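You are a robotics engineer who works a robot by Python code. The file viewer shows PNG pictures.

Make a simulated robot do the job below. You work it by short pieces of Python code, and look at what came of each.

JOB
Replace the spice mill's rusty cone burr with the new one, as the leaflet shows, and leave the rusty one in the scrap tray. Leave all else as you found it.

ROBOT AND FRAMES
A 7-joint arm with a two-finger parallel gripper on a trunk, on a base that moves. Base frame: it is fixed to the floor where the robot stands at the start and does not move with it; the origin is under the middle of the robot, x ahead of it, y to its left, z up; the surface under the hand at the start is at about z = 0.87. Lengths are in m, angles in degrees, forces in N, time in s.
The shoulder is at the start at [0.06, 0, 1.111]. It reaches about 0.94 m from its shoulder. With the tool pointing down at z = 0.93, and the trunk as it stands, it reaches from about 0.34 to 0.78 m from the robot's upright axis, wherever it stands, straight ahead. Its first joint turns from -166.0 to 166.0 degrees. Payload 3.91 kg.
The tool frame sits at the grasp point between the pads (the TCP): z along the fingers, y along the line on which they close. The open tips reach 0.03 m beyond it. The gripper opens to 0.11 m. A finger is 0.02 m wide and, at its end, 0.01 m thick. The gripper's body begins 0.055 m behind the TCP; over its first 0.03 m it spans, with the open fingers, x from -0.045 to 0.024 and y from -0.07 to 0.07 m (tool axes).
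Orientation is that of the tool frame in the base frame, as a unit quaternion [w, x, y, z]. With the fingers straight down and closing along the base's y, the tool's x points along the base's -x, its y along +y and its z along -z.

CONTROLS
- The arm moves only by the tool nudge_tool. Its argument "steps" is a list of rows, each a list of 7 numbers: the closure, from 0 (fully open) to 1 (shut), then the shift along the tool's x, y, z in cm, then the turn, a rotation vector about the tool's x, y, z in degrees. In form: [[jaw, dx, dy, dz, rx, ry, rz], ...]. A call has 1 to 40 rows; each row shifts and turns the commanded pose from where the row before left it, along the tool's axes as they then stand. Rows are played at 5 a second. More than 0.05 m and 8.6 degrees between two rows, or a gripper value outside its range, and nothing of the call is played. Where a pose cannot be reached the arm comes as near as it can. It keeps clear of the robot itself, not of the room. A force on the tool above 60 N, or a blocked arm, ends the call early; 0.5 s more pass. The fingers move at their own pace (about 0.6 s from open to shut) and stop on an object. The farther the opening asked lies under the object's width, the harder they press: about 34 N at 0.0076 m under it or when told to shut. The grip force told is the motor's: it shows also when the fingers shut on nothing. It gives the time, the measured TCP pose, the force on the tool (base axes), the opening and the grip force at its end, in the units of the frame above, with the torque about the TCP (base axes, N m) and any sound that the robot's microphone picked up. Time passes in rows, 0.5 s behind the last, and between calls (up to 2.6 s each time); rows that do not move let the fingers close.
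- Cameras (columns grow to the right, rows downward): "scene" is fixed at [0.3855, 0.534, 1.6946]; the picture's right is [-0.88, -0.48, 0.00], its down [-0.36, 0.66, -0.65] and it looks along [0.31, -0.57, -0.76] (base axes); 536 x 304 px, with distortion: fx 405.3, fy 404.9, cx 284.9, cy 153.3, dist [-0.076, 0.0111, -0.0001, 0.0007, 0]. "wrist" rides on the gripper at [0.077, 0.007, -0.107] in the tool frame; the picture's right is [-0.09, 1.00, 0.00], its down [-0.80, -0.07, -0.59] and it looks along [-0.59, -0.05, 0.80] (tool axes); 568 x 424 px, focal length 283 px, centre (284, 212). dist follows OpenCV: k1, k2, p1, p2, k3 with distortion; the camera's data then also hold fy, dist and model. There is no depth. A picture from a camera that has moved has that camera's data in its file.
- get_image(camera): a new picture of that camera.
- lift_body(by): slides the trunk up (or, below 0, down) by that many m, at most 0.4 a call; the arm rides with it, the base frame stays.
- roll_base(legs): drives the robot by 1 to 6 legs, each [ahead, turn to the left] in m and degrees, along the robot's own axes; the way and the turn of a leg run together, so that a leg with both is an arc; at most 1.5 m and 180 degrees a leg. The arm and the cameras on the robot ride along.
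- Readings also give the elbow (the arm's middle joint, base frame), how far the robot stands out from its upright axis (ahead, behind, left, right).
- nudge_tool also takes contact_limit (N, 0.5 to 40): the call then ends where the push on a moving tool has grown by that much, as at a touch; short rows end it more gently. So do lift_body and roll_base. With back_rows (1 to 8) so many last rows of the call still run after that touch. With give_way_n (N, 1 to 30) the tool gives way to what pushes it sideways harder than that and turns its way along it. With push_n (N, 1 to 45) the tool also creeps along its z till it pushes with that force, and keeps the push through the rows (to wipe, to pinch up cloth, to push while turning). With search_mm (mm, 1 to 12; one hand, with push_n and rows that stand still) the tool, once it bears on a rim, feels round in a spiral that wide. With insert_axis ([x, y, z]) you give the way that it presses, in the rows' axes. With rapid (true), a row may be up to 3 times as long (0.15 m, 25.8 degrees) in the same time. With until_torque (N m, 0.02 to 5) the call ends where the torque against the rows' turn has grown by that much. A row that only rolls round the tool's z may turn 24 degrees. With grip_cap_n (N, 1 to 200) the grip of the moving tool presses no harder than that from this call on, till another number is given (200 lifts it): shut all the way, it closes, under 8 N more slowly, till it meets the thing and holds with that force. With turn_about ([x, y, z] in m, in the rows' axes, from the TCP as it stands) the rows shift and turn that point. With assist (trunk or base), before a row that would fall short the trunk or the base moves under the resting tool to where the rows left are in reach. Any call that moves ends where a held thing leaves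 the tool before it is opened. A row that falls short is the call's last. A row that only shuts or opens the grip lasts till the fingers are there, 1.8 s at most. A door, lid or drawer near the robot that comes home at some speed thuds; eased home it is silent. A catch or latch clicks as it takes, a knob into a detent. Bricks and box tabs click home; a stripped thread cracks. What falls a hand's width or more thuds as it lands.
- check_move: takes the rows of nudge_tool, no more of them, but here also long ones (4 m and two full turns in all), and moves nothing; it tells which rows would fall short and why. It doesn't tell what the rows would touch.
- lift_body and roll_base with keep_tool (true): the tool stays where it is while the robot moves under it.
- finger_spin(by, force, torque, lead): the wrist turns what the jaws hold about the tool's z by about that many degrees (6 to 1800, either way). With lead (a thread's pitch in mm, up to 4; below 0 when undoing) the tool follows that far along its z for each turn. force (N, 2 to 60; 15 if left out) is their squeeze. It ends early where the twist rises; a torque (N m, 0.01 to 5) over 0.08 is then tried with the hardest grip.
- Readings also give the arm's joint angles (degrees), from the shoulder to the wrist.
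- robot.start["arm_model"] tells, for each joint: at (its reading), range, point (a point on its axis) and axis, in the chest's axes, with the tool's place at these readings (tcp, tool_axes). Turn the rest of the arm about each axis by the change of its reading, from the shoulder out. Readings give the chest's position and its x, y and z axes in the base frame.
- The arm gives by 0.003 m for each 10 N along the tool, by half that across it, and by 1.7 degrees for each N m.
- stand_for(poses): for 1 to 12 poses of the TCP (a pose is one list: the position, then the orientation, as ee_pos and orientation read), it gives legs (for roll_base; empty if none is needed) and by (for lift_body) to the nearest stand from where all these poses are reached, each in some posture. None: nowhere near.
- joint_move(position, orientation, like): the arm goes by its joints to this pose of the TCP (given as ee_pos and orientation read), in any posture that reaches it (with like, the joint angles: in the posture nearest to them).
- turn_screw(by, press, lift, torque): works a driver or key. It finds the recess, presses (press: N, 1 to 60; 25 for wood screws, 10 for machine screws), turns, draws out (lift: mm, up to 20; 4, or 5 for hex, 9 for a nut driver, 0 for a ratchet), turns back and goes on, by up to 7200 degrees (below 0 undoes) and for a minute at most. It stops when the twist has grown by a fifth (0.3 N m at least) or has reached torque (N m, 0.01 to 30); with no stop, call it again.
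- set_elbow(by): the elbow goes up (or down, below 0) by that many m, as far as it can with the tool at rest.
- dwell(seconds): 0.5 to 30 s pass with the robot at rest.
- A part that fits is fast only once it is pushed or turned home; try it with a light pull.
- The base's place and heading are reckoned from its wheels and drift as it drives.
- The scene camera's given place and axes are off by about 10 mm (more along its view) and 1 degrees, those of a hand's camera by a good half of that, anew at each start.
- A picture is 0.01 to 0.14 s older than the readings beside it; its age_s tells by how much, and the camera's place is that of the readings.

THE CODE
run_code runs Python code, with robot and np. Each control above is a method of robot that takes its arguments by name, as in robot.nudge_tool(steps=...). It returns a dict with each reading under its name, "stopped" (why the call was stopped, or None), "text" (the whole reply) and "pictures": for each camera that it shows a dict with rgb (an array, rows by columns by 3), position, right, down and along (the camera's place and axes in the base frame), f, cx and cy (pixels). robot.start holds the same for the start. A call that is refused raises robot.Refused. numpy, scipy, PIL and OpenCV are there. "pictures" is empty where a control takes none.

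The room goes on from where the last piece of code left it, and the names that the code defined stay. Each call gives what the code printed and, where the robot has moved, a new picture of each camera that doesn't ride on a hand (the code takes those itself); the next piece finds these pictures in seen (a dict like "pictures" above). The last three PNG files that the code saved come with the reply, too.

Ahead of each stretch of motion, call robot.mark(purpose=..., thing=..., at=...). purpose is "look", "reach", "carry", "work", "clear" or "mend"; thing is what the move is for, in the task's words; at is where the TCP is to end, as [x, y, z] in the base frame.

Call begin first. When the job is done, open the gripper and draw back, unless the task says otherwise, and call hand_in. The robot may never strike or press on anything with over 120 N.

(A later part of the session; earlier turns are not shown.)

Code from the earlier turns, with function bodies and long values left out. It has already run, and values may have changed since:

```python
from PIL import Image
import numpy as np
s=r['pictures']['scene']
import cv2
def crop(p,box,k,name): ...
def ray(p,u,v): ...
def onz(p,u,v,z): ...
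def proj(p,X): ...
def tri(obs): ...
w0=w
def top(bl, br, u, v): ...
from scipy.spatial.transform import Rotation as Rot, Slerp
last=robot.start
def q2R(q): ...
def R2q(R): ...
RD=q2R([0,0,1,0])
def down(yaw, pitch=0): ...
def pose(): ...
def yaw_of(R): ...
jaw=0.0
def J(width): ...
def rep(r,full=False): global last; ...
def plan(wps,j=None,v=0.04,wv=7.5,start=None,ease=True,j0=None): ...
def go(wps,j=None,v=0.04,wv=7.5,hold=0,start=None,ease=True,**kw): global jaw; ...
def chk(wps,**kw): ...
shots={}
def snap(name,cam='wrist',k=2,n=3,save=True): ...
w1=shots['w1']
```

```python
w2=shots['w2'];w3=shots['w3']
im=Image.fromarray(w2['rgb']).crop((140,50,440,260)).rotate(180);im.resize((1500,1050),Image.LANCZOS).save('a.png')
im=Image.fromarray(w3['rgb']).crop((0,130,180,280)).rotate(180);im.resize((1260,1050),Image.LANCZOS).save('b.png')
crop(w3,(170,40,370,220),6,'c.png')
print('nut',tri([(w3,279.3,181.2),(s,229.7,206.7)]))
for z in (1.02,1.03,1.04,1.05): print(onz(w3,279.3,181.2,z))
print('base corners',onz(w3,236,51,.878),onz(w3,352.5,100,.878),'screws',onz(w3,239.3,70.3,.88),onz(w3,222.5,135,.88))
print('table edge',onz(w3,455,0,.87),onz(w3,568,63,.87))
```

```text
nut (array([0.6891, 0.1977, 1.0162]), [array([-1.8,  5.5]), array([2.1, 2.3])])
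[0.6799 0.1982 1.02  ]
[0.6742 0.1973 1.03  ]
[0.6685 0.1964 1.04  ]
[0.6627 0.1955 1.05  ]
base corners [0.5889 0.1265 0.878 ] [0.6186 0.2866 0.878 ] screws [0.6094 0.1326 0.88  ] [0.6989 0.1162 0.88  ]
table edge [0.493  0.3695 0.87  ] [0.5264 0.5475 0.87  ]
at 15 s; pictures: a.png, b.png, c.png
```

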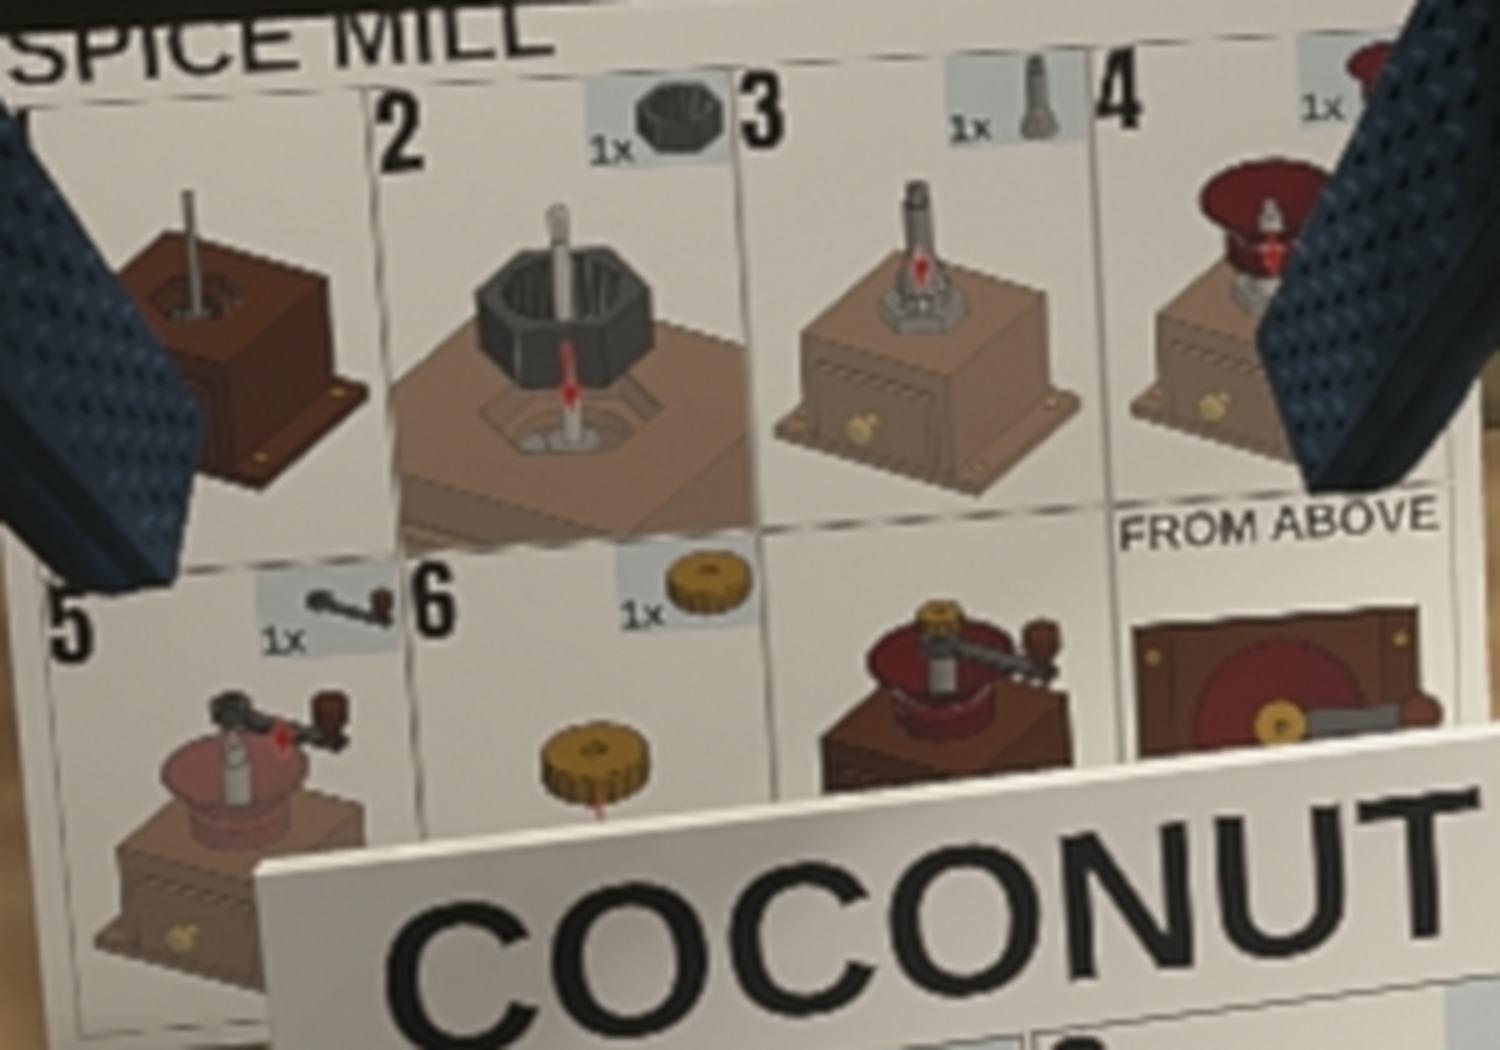

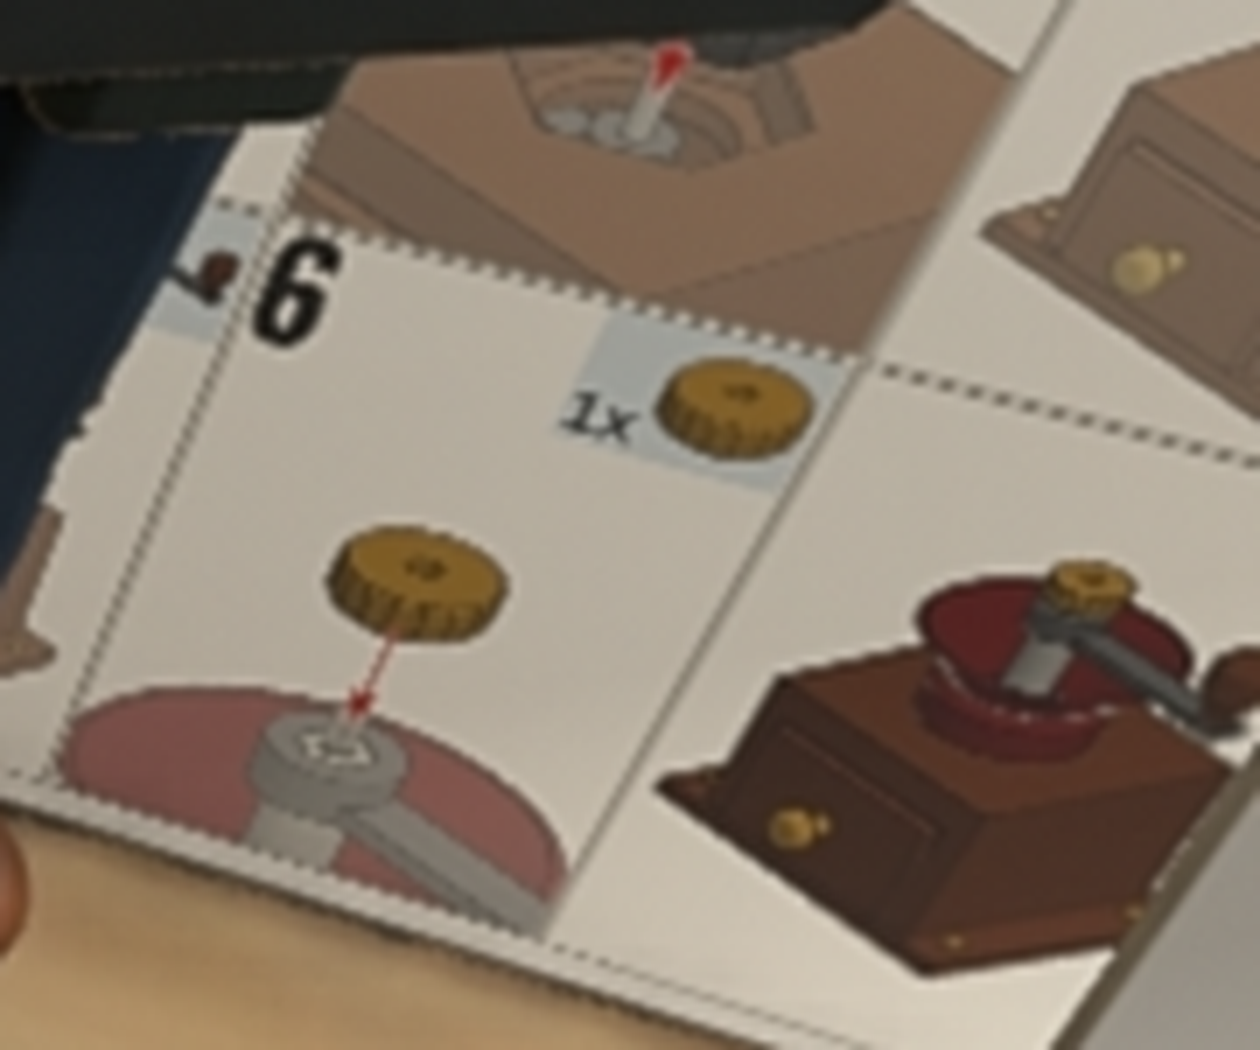

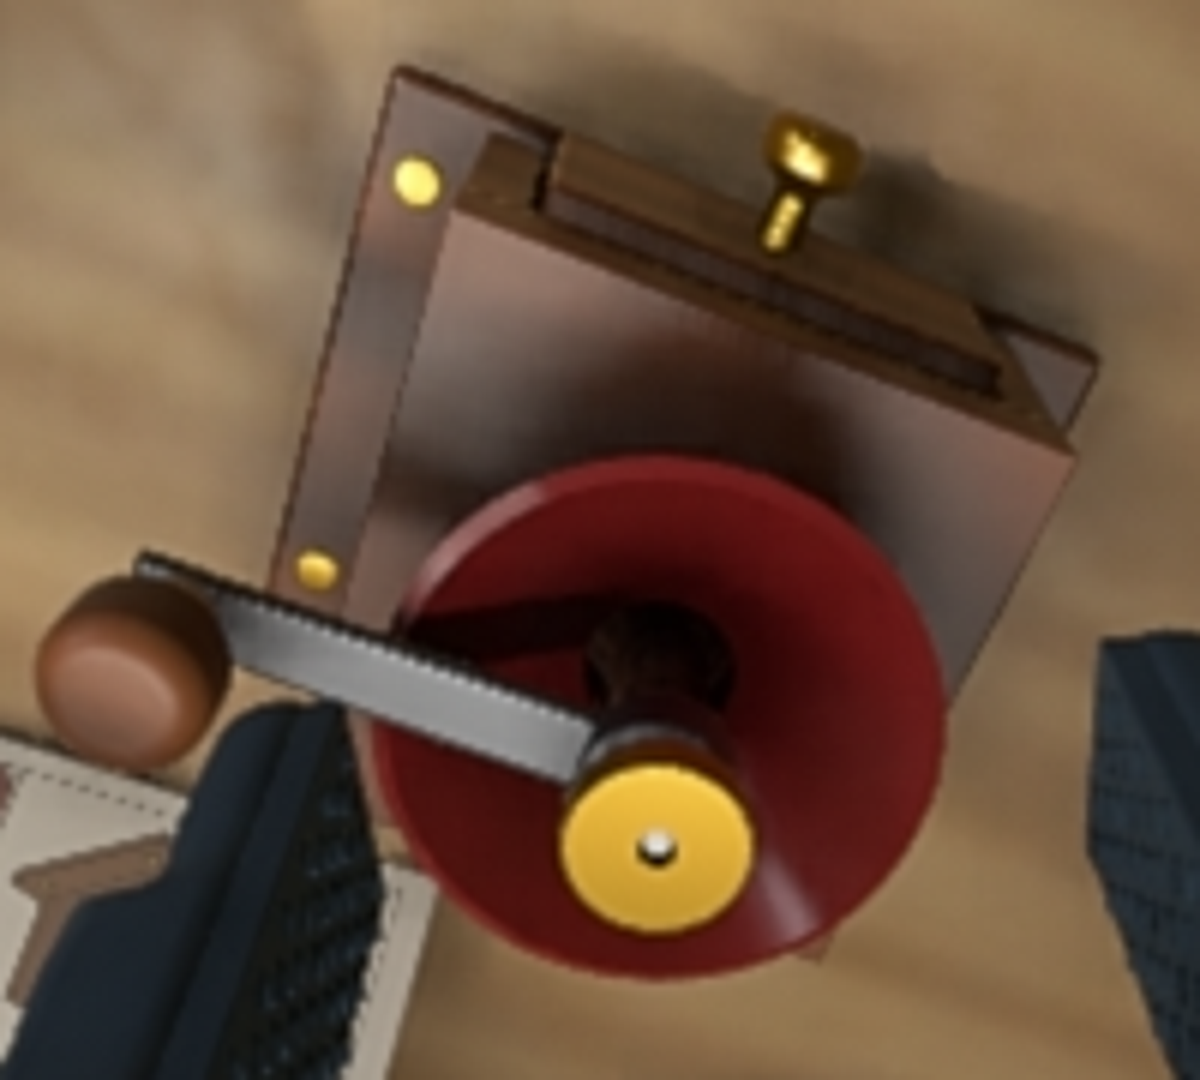

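```python
from PIL import ImageDraw
def overlay(p,box,k,name,pts=(),circles=(),gamma=1.0):
    a=p['rgb']
    if gamma!=1: a=(255*(a/255.)**gamma).astype(np.uint8)
    im=Image.fromarray(a).crop(box);im=im.resize((im.width*k,im.height*k),Image.BICUBIC);d=ImageDraw.Draw(im)
    f=lambda X:(proj(p,X)+0.5-np.array(box[:2]))*k
    for X in pts:
        u,v=f(X);d.line([u-5,v,u+5,v],fill=(0,255,0));d.line([u,v-5,u,v+5],fill=(0,255,0))
    for c,r_ in circles:
        d.line([tuple(f(np.array(c)+r_*np.array([np.cos(a),np.sin(a),0]))) for a in np.linspace(0,2*np.pi,73)],fill=(0,255,255))
    im.save(name)
def T(p,v): return p['tcp']+p['R'].apply(v)
for nm,p in (('a.png',w1),('b.png',w3)):
    pts=[T(p,[x,sg*(p['width']/2+dy),z]) for x in(-.01,.01) for sg in(-1,1) for dy,z in((0,.03),(0.01,.03),(0,0))]
    overlay(p,(140,120,450,290),5,nm,pts,gamma=.55)
for p in (w0,w1,w2,w3):
    Ri=p['R'].inv();print(Ri.apply(p['position']-p['tcp']),Ri.apply(p['right']),Ri.apply(p['along']))
```

```text
[ 0.0772  0.0093 -0.1071] [-0.0884  0.9961  0.0004] [-0.5921 -0.0529  0.8041]
[ 0.077   0.0076 -0.1067] [-0.0879  0.9962  0.0005] [-0.5903 -0.0525  0.8055]
[ 0.0767  0.0069 -0.1079] [-0.0875  0.9962 -0.0017] [-0.5919 -0.0505  0.8045]
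[ 0.0767  0.0076 -0.1062] [-0.0871  0.9962  0.0005] [-0.592  -0.0522  0.8043]
at 15 s; pictures: a.png, b.png
```

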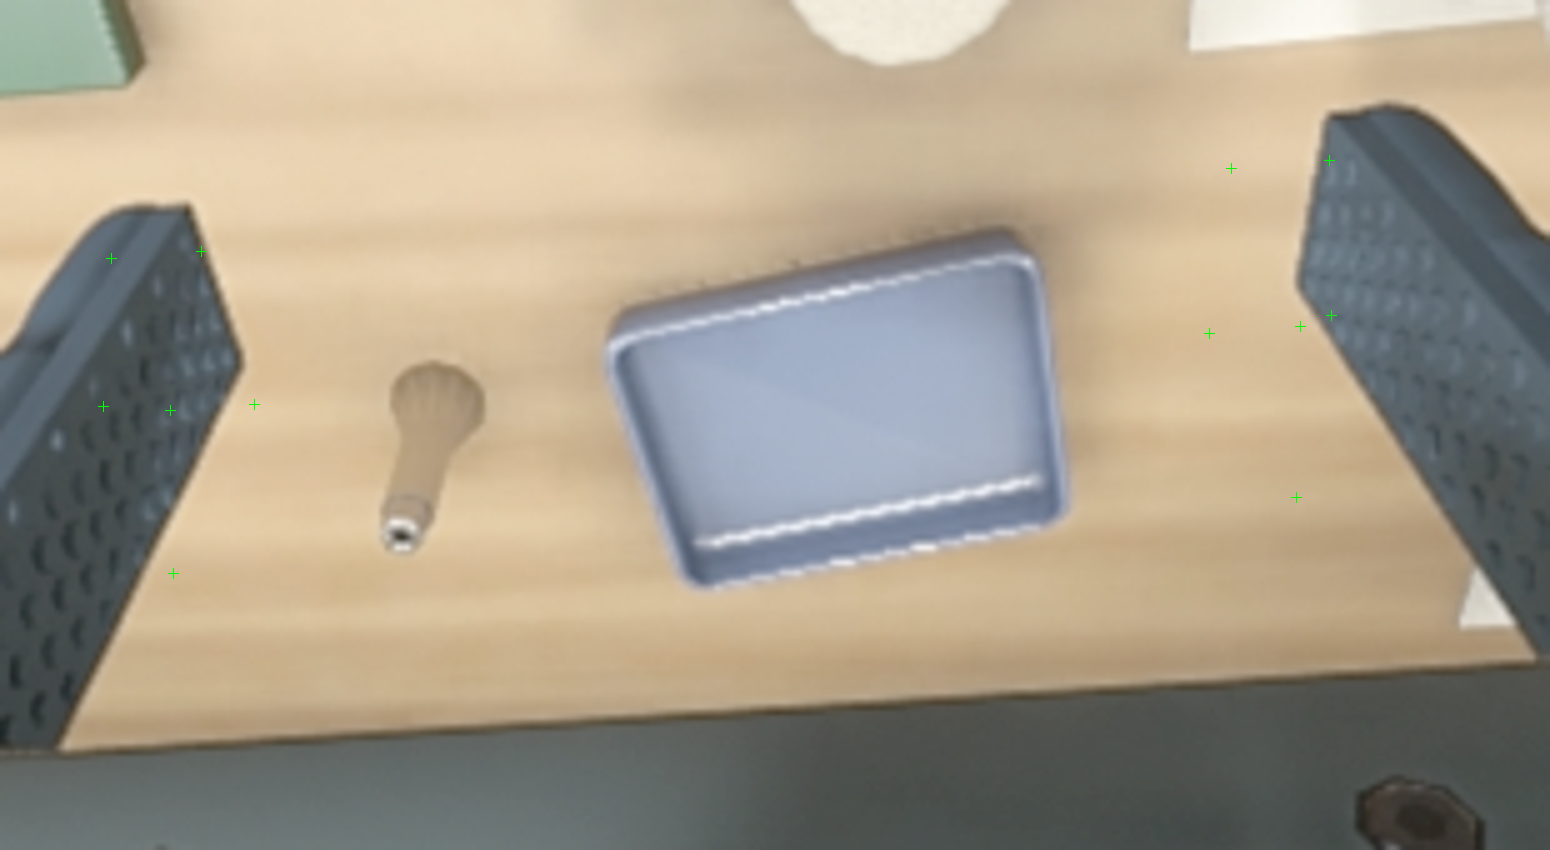

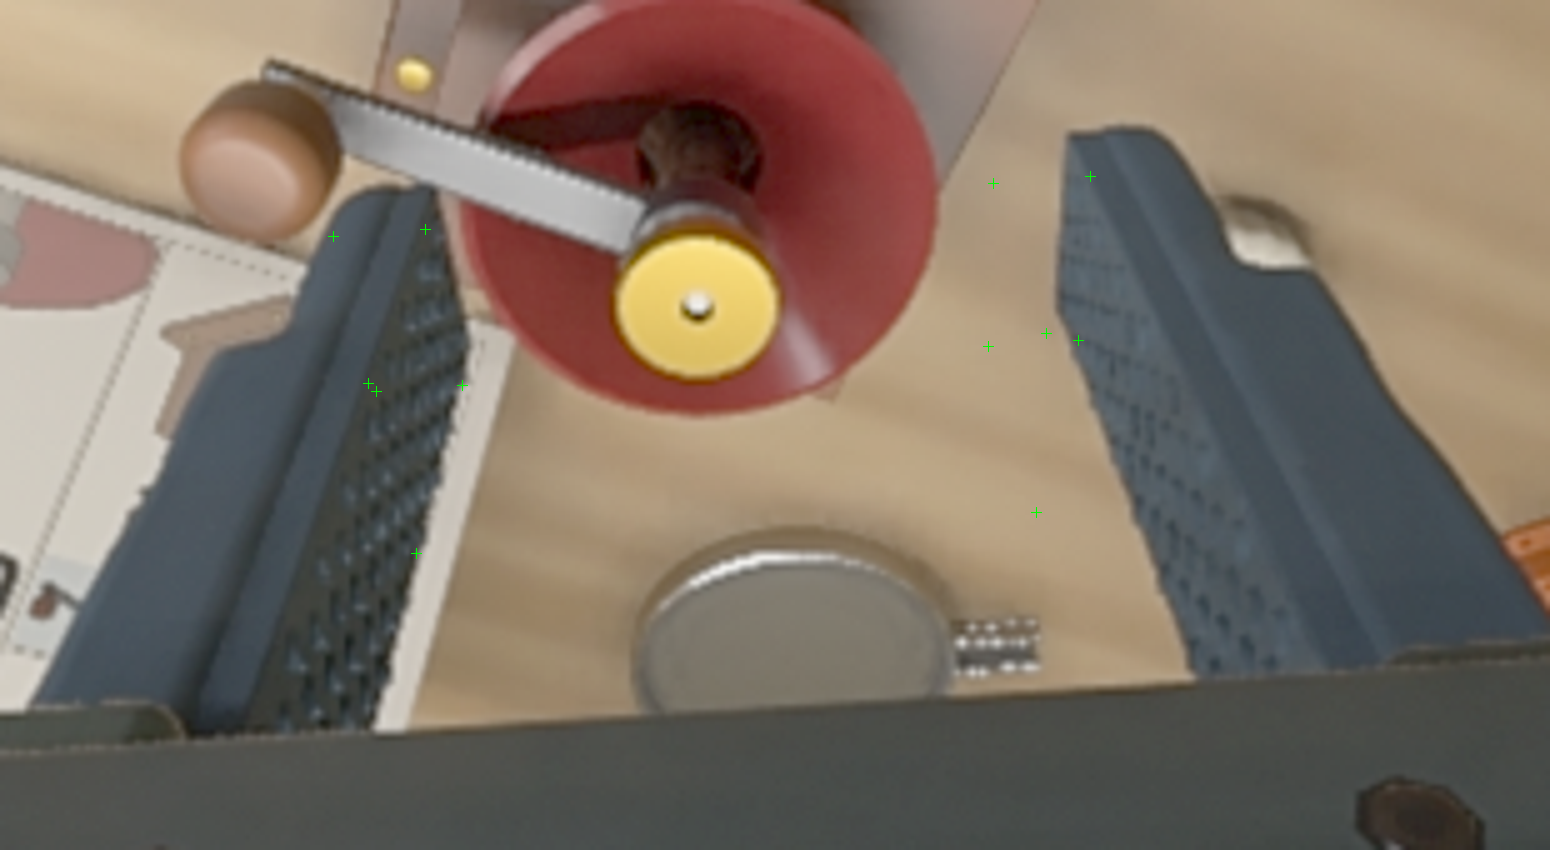

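```python
am=robot.start['arm_model']
def fk(r):
    M=np.eye(4)
    for a0,a,pt,ax in zip(am['at'],r['joint angles'],am['point'],am['axis']):
        Rm=Rot.from_rotvec(np.array(ax)/np.linalg.norm(ax)*np.radians(a-a0)).as_matrix();Tm=np.eye(4);Tm[:3,:3]=Rm;Tm[:3,3]=np.array(pt)-Rm@pt;M=M@Tm
    C=np.array(r['chest axes'])
    return np.array(r['chest position'])+C@(M[:3,:3]@am['tcp']+M[:3,3]) if False else np.array(r['chest position'])+C.T@(M[:3,:3]@am['tcp']+M[:3,3])
print(fk(last),last['ee_pos'],last['chest position'],last['chest axes'])
# dead-reckoned command: start from best guess of present pose
cmd=[(np.array(last['ee_pos'])+w3['position']-w3['R'].apply([0.077,0.007,-0.107]))/2, q2R(last['orientation'])]
def mv(wps,**kw):
    global cmd
    st=(cmd[0],cmd[1]);R=cmd[1]
    for a,b in wps:
        if b is not None: R=b
    r=go(wps,start=st,**kw)
    if r['stopped']: cmd=list(pose())
    else: cmd=[np.array(wps[-1][0],float),R]
    print('   cmd',cmd[0],'meas-cmd mm',((np.array(r['ee_pos'])-cmd[0])*1000).round(1),'rot',(q2R(r['orientation'])*cmd[1].inv()).as_rotvec(degrees=True).round(2))
    return r
robot.mark(purpose='reach',thing="spice mill's nut",at=[0.668,0.196,1.06])
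mv([([0.655,0.196,1.15],down(60)),([0.668,0.196,1.115],down(80))],j=J(0.05))
w4=snap('w4')
print(w4['position']-cmd[1].apply([0.077,0.007,-0.107])-cmd[0],fk(last))
crop(w4,(190,60,410,240),6,'a.png')
```

```text
[0.6087 0.1899 1.1709] [0.6083, 0.1889, 1.1708] [0.1092, -0.2275, 1.1113] [[0.9854, -0.1704, -0.0001], [0.1704, 0.9854, -0.0003], [0.0002, 0.0003, 1.0]]
t 17.3 p [0.6675, 0.1958, 1.1155] yaw 80.0 z [ 0.004 -0.002 -1.   ] F [-0.3, 0.1, 0.1] M [0.0, -0.01, 0.01] w 0.0503 g 0.0 stop None
   | joints allow a turn about the tool's z of: [210.0, -150.0]
   cmd [0.668 0.196 1.115] meas-cmd mm [-0.5 -0.2  0.5] rot [-0.1  -0.24  0.02]
[0.0002 0.0007 0.0019] [0.6673 0.197  1.116 ]
at 17 s; pictures: scene, w4.png, a.png
```

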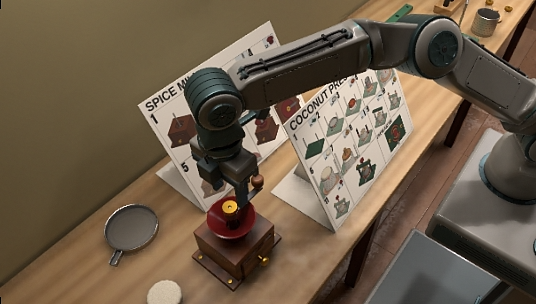

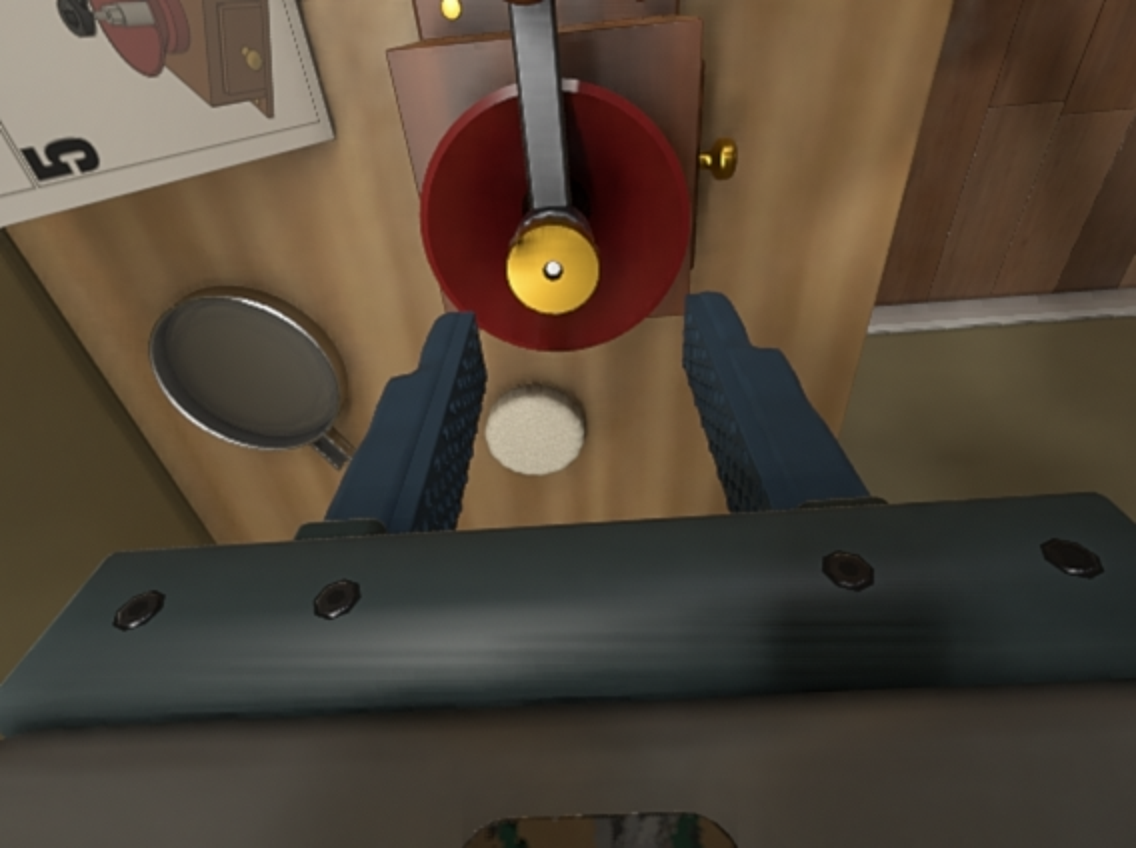

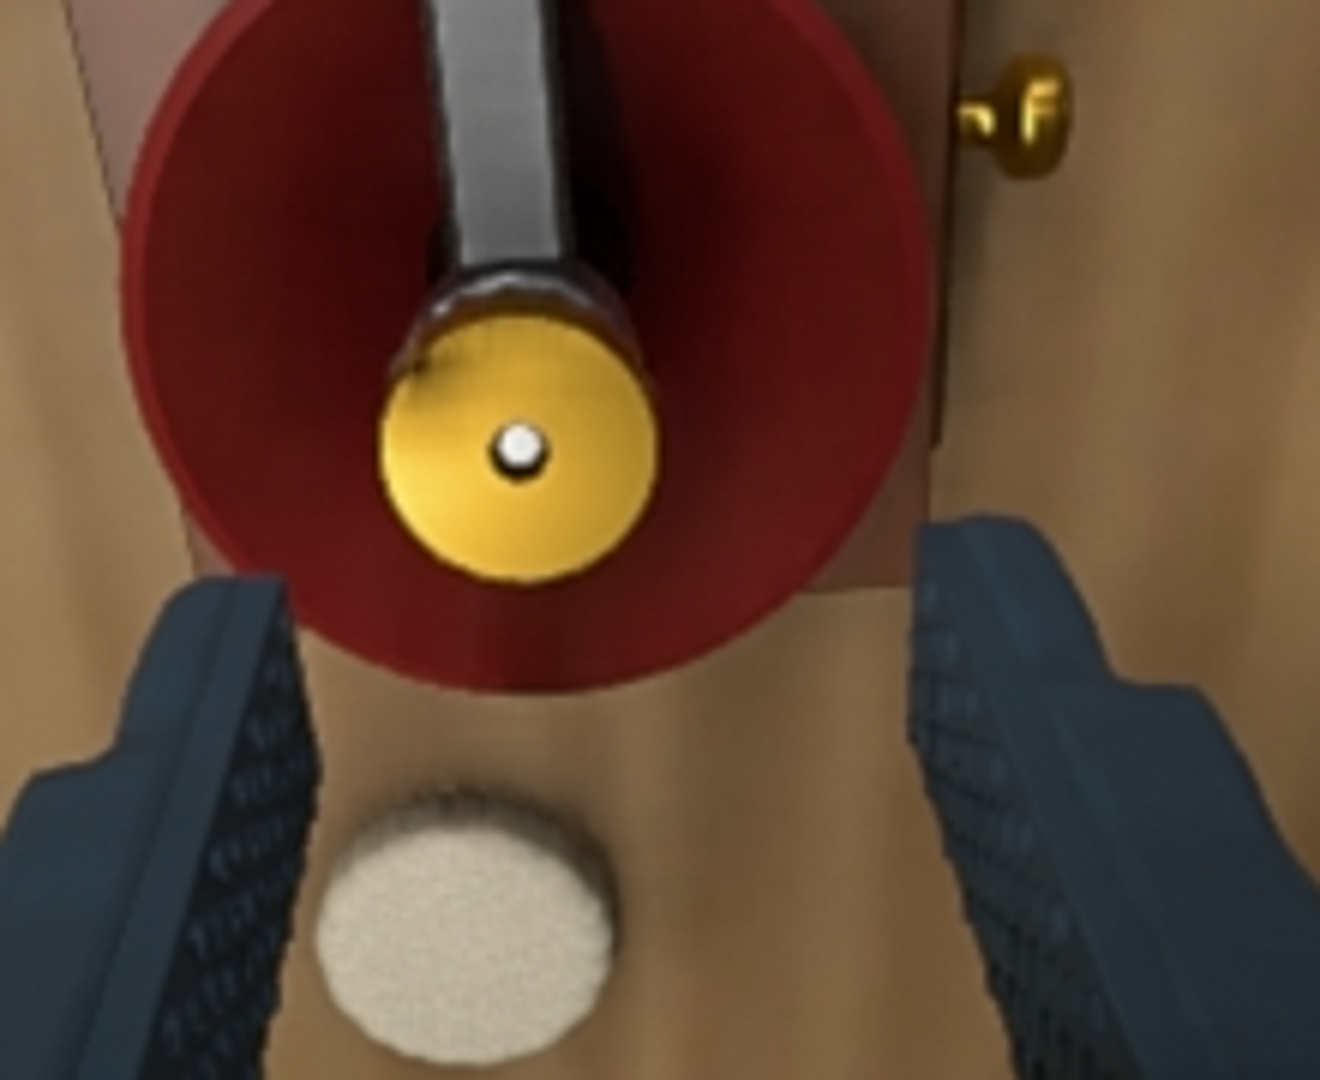

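```python
def tiles(items,name,h=12,k=14,cols=5,gamma=.6):
    W=2*h*k;rows=(len(items)+cols-1)//cols;out=Image.new('RGB',(cols*(W+4),rows*(W+4)))
    for i,(p,u,v) in enumerate(items):
        M=np.array([[1/k,0,u-h+.5/k],[0,1/k,v-h+.5/k]])
        a=cv2.warpAffine(p['rgb'],M,(W,W),flags=cv2.INTER_CUBIC|cv2.WARP_INVERSE_MAP)
        a=(255*(a/255.)**gamma).astype(np.uint8)
        im=Image.fromarray(a);d=ImageDraw.Draw(im);c=W/2-.5
        d.line([c-8,c,c+8,c],fill=(0,255,0));d.line([c,c-8,c,c+8],fill=(0,255,0));d.text((3,3),'%d: %.1f,%.1f'%(i,u,v),fill=(255,0,255))
        out.paste(im,((i%cols)*(W+4),(i//cols)*(W+4)))
    out.save(name)
fing=[(w1,177.6,160.3),(w1,188.2,192.5),(w1,405,142.7),(w1,399.2,177),
(w3,226,156.5),(w3,233.3,188.5),(w3,353.2,146),(w3,351,181),
(w4,236.3,155.5),(w4,243,187.5),(w4,342.7,146.7),(w4,341,182)]
tiles(fing,'a.png',h=10,k=16,cols=4)
feat=[(w3,245.5,74.3),(w4,350.5,8.5),(w3,222.3,134.5),(w4,225.2,4),(w3,242,185.5),(w4,166,69),(w2,429.3,48.3),(w3,306.5,199.7),(w3,348.7,115.7),(w4,193.3,25),(w2,436,31.5),(w3,279,180.7),(w4,276.1,134.2),(w3,305,65),(w4,361,79)]
tiles(feat,'b.png',h=10,k=14,cols=5)
```

```text
at 17 s; pictures: a.png, b.png
```

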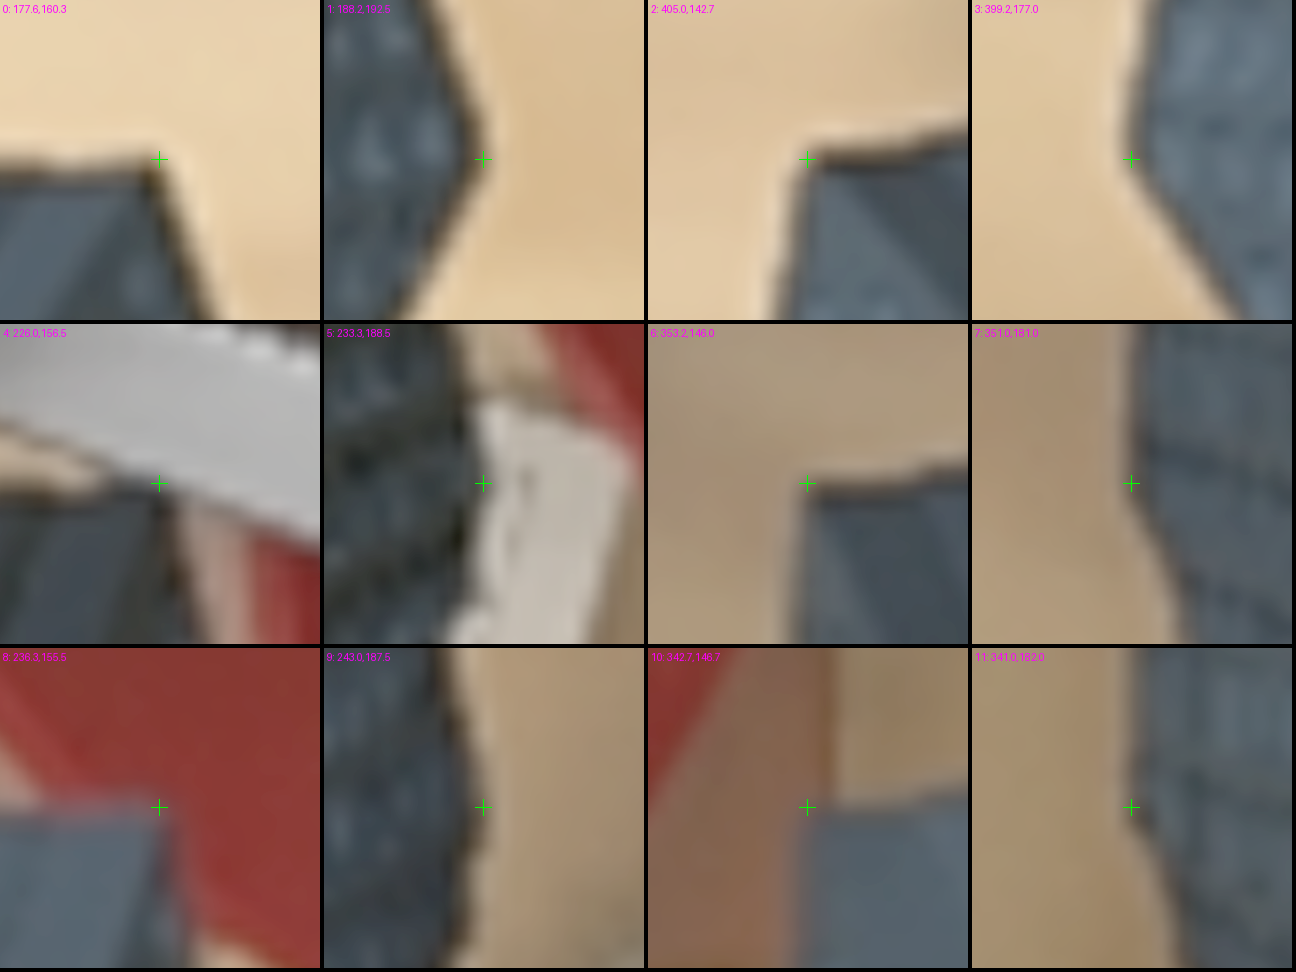

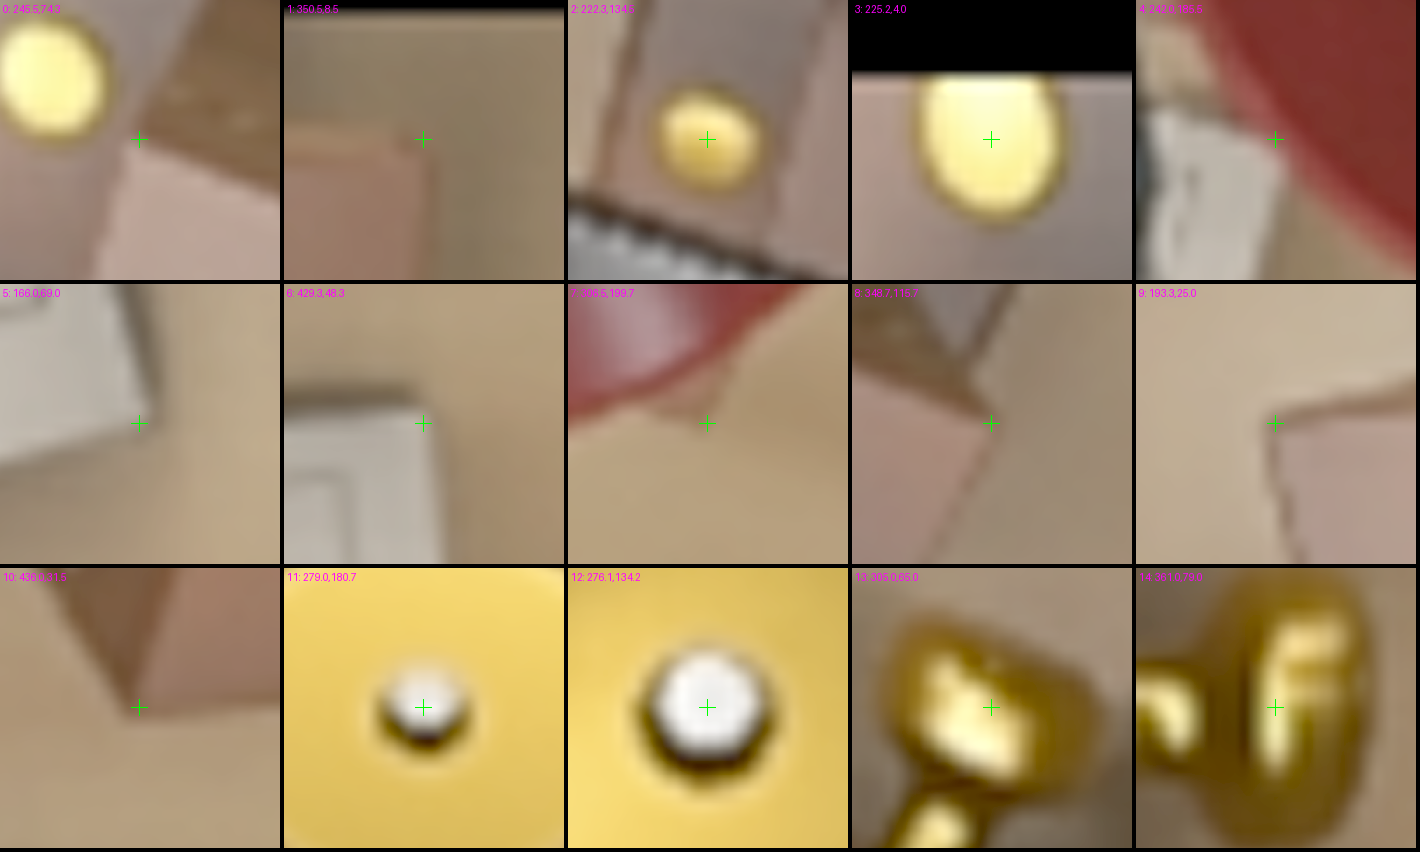

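```python
from scipy.optimize import least_squares
from scipy.ndimage import map_coordinates, gaussian_filter1d
def edge_pts(p,c,ru,rv,angs,chan,sign,rng=3):
    a=chan(p['rgb'].astype(float));out=[]
    for t in np.radians(angs):
        d=np.array([ru*np.cos(t),rv*np.sin(t)]);n=d/np.linalg.norm(d);ss=np.arange(-rng,rng+.01,.1)
        P=np.array(c)+d+ss[:,None]*n;val=map_coordinates(a,[P[:,1],P[:,0]],order=3);g=sign*np.gradient(gaussian_filter1d(val,3))
        i=np.argmax(g)
        if 1<i<len(ss)-2: out.append(P[i])
    return np.array(out)
lum=lambda a:a@[.3,.6,.1]
red=lambda a:a[...,0]-a[...,1]*1.3
E={}
E['nut3']=(w3,edge_pts(w3,(279,180.7),16.3,14.6,range(0,360,10),lum,-1))
E['nut4']=(w4,edge_pts(w4,(276.1,134.2),23,22.6,range(0,360,10),lum,-1))
E['hop3']=(w3,edge_pts(w3,(279.5,159),47.7,43.7,[a for a in range(0,360,8) if not 130<a<215],red,-1))
E['hop4']=(w4,edge_pts(w4,(277.5,107),67.5,68.3,[a for a in range(0,360,8) if not (245<a<285 or 115<a<135)],red,-1))
def dots(p,box,k,name,pts):
    im=Image.fromarray(p['rgb']).crop(box);im=im.resize((im.width*k,im.height*k),Image.BICUBIC);d=ImageDraw.Draw(im)
    for q in pts:
        u,v=(q+.5-box[:2])*k;d.ellipse([u-1.5,v-1.5,u+1.5,v+1.5],fill=(0,255,0))
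    im.save(name)
dots(w3,(220,105,340,215),7,'a.png',np.vstack([E['nut3'][1],E['hop3'][1]]))
dots(w4,(200,30,360,185),6,'b.png',np.vstack([E['nut4'][1],E['hop4'][1]]))
# nominal mount
C0=np.array([0.0769,0.0073,-0.107])
r_=np.array([-0.0877,0.9962,0]);a_=np.array([-0.5916,-0.052,0.8046]);a_/=np.linalg.norm(a_);r_-=a_*(r_@a_);r_/=np.linalg.norm(r_)
M0=np.column_stack([r_,np.cross(a_,r_),a_])
def bestpose(p):
    Mw=np.column_stack([p['right'],p['down'],p['along']])
    R=Rot.concatenate([Rot.from_matrix(Mw@M0.T),p['R']]).mean()
    return (p['tcp']+p['position']-R.apply(C0))/2,R
def camof(t,R,cal):
    M=R.as_matrix()@Rot.from_rotvec(cal[3:6]).as_matrix()@M0
    return dict(position=t+R.apply(C0+cal[:3]),right=M[:,0],down=M[:,1],along=M[:,2],f=283.1,cx=283.5,cy=211.5)
FING=[(.1096,1,-1,177.7,160.2),(.1096,-1,-1,188.6,192.1),(.1096,1,1,404.9,142.2),(.1096,-1,1,398.8,177),
(.0602,1,-1,226.3,156.4),(.0602,-1,-1,233.6,188.5),(.0602,1,1,353.1,146),(.0602,-1,1,350.8,181.2),
(.0503,1,-1,236.5,155.5),(.0503,-1,-1,243,187.8),(.0503,1,1,342.5,146.8),(.0503,-1,1,340.8,182)]
PT={'leaf':[('w4',166.8,69.4),('w2',429.5,47.2)],'screw':[('w3',222.3,134.7),('w4',225.1,3.6)],'knob':[('w3',305.1,65.2),('w4',361.7,79.2)]}
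BOX=[('w3',-1,-1,244.8,74.4),('w4',-1,-1,350.8,9.2),('w3',1,1,306.4,200.2),('w3',-1,1,349.2,115.7),('w4',1,-1,192.7,25.2),('w2',1,-1,435.2,32.2)]
views=['w2','w3','w4'];BP={n:bestpose(shots[n]) for n in views}
def circ_res(cam,pts,c,r):
    x=(pts[:,0]-cam['cx'])/cam['f'];y=(pts[:,1]-cam['cy'])/cam['f']
    d=cam['along']+x[:,None]*cam['right']+y[:,None]*cam['down'];t=(c[2]-cam['position'][2])/d[:,2]
    X=cam['position']+d*t[:,None];return (np.linalg.norm(X[:,:2]-c[:2],axis=1)-r)*cam['f']/t
def resid(x,useF=True):
    cal=x[:6];ax=x[6:8];zn,rn,zh,rh,zb,hb,yb=x[8:15];fa,fx,fd,fz=x[15:19];pts=x[19:28].reshape(3,3);dp=x[28:].reshape(-1,6)
    cams={n:camof(BP[n][0]+dp[i,:3],Rot.from_rotvec(dp[i,3:])*BP[n][1],cal) for i,n in enumerate(views)}
    R=[cal[:3]/.005,cal[3:]/np.radians(.6),(dp[:,:3]/.0005).ravel(),(dp[:,3:]/np.radians(.1)).ravel(),[(fa-.01)/.001,fx/.0005,fd/.001,(fz-.03)/.002]]
    for k,n,z,r in(('nut3','w3',zn,rn),('nut4','w4',zn,rn),('hop3','w3',zh,rh),('hop4','w4',zh,rh)):
        R.append(circ_res(cams[n],E[k][1],np.r_[ax,z],r)/1.0)
    for i,k in enumerate(PT):
        for n,u,v in PT[k]: R.append((proj(cams[n],pts[i])-[u,v])/.6)
    ex=np.array([np.cos(yb),np.sin(yb)]);ey=np.array([-ex[1],ex[0]])
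    for n,a,b,u,v in BOX: R.append((proj(cams[n],np.r_[ax+hb*(a*ex+b*ey),zb])-[u,v])/.5)
    ct=camof(np.zeros(3),Rot.identity(),cal)
    for wd,a,b,u,v in FING: R.append((proj(ct,[fx+a*fa,b*(wd/2+fd),fz])-[u,v])/.5*useF)
    return np.concatenate([np.ravel(a) for a in R])
x0=np.r_[np.zeros(6),.668,.196,1.04,.015,1.0,.05,.96,.06,-.17,.01,0,0,.03,.79,.16,.875,.70,.116,.88,.58,.21,.91,np.zeros(18)]
for useF in (False,True):
    sol=least_squares(resid,x0,args=(useF,),x_scale=.001,loss='soft_l1');x=sol.x
    sd=np.sqrt(np.diag(np.linalg.pinv(sol.jac.T@sol.jac)))
    print('cost',sol.cost,'cal',x[:3]*1000,np.degrees(x[3:6]),'sd',sd[:3]*1000,np.degrees(sd[3:6]))
    print(' axis',x[6:8],sd[6:8],'zn,rn,zh,rh,zb,hb',x[8:14],sd[8],'yaw',np.degrees(x[14]),'fing',x[15:19]);print(x[19:28].reshape(3,3))
print(resid(x)[-48:].round(1))
```

```text
cost 10.19142213684351 cal [-8.3229 -3.0363  0.7835] [-0.0814 -0.3807  0.2606] sd [1.7848 1.1744 4.4478] [0.1571 0.2848 0.3828]
 axis [0.6748 0.1951] [0.001  0.0008] zn,rn,zh,rh,zb,hb [1.0482 0.0146 1.0121 0.0496 0.9673 0.0592] 0.005639555622377679 yaw -10.48817425568894 fing [0.01 0.   0.   0.03]
[[0.7898 0.1544 0.8847]
 [0.7064 0.1175 0.8884]
 [0.5942 0.2103 0.9203]]
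cost 16.50487331712165 cal [-7.622  -5.3247  8.4332] [-0.0887 -0.4627 -0.246 ] sd [0.908  0.4435 1.7942] [0.1364 0.208  0.1321]
 axis [0.6765 0.1948] [0.0007 0.0007] zn,rn,zh,rh,zb,hb [1.0383 0.0148 1.002  0.0502 0.9566 0.0598] 0.0022596272241928493 yaw -10.00270774630514 fing [0.0096 0.0001 0.0009 0.0298]
[[0.7937 0.1548 0.8719]
 [0.709  0.1167 0.8775]
 [0.5949 0.2094 0.9096]]
[ 0.1  0.  -0.1  0.1  0.1  0.   0.  -0.  -0.2 -0.1 -0.   0.2 -0.7 -0.5
  0.   0.1 -0.6 -0.6  0.1  0.3 -0.1  0.1  0.2  0.1 -0.3 -0.3 -0.2  0.4
  0.  -0.  -0.6  0.   0.4 -0.4  0.4  1.  -0.3  0.5 -0.4 -1.4 -0.2 -0.2
 -0.1  1.   0.3  0.5  0.6 -1.6]
at 17 s; pictures: a.png, b.png
```

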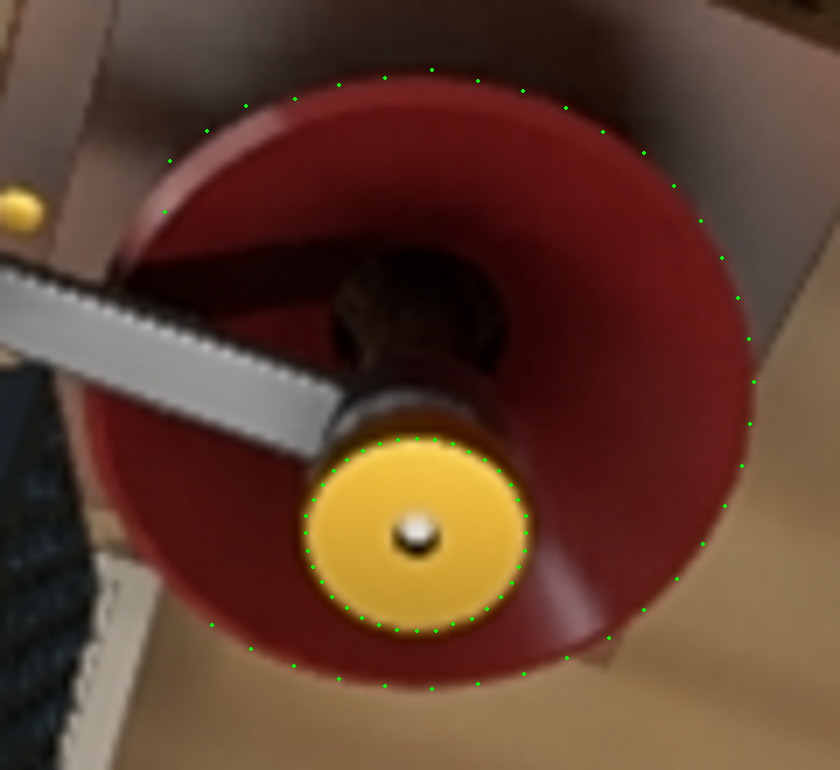

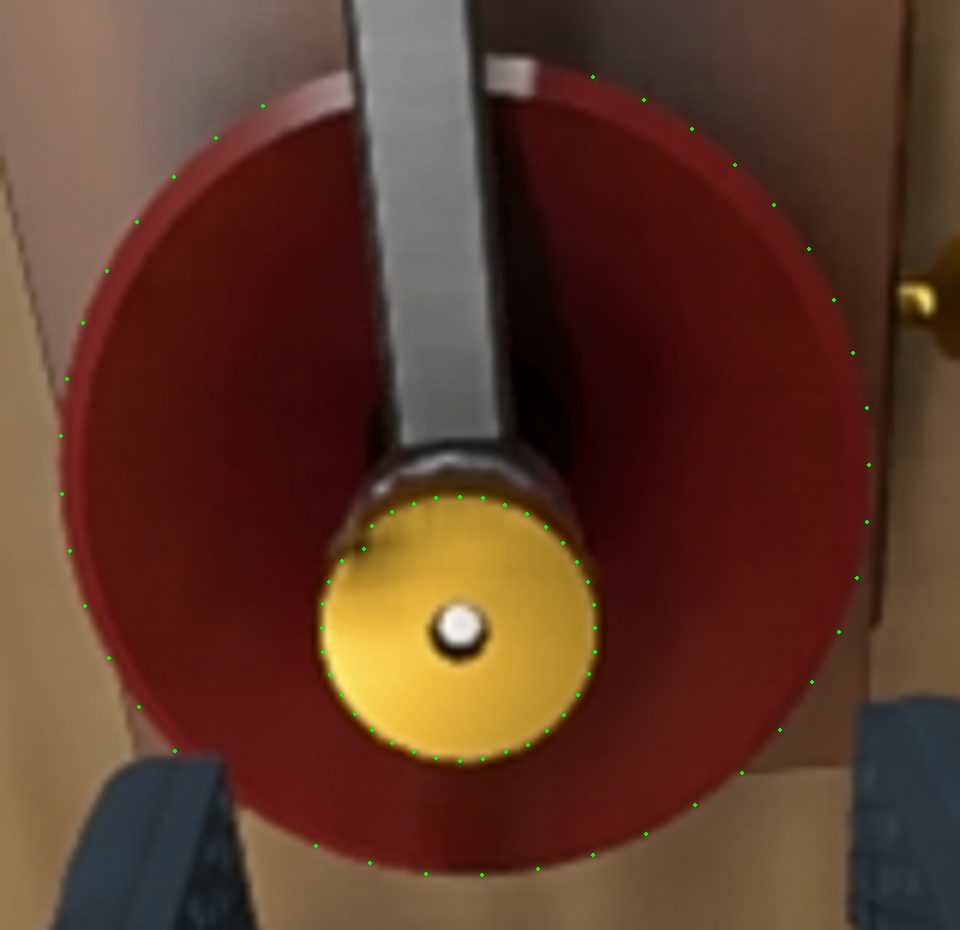

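```python
CAL=x[:6].copy();AX=x[6:8].copy()
def cc(name,usecmd=False):
    p=shots[name];t,R=bestpose(p)
    c=camof(t,R,CAL);c.update(rgb=p['rgb'],tcp=t,R=R,width=p['width']);return c
c4=cc('w4')
overlay(c4,(240,85,315,165),12,'a.png',circles=[(np.r_[AX,z],.015) for z in (1.0383,1.0283,1.018)],gamma=.5)
mv([([AX[0],AX[1],1.085],None),([AX[0],AX[1],1.061],None)],j=J(0.044),v=0.02)
w5=snap('w5');c5=cc('w5');print(c5['tcp'])
overlay(c5,(200,100,380,240),7,'b.png',circles=[(np.r_[AX,1.0383],.0148),(np.r_[AX,1.002],.0502)],gamma=.6)
```

```text
t 18.8 p [0.6765, 0.1939, 1.0624] yaw 79.9 z [ 0.004 -0.002 -1.   ] F [0.0, -0.5, 0.5] M [0.01, 0.01, -0.02] w 0.0441 g 0.1 stop None
   | joints allow a turn about the tool's z of: [220.0, -160.0]
   cmd [0.6765 0.1948 1.061 ] meas-cmd mm [ 0.  -0.9  1.4] rot [-0.1  -0.24 -0.07]
[0.677  0.1935 1.0621]
at 19 s; pictures: scene, a.png, w5.png, b.png
```

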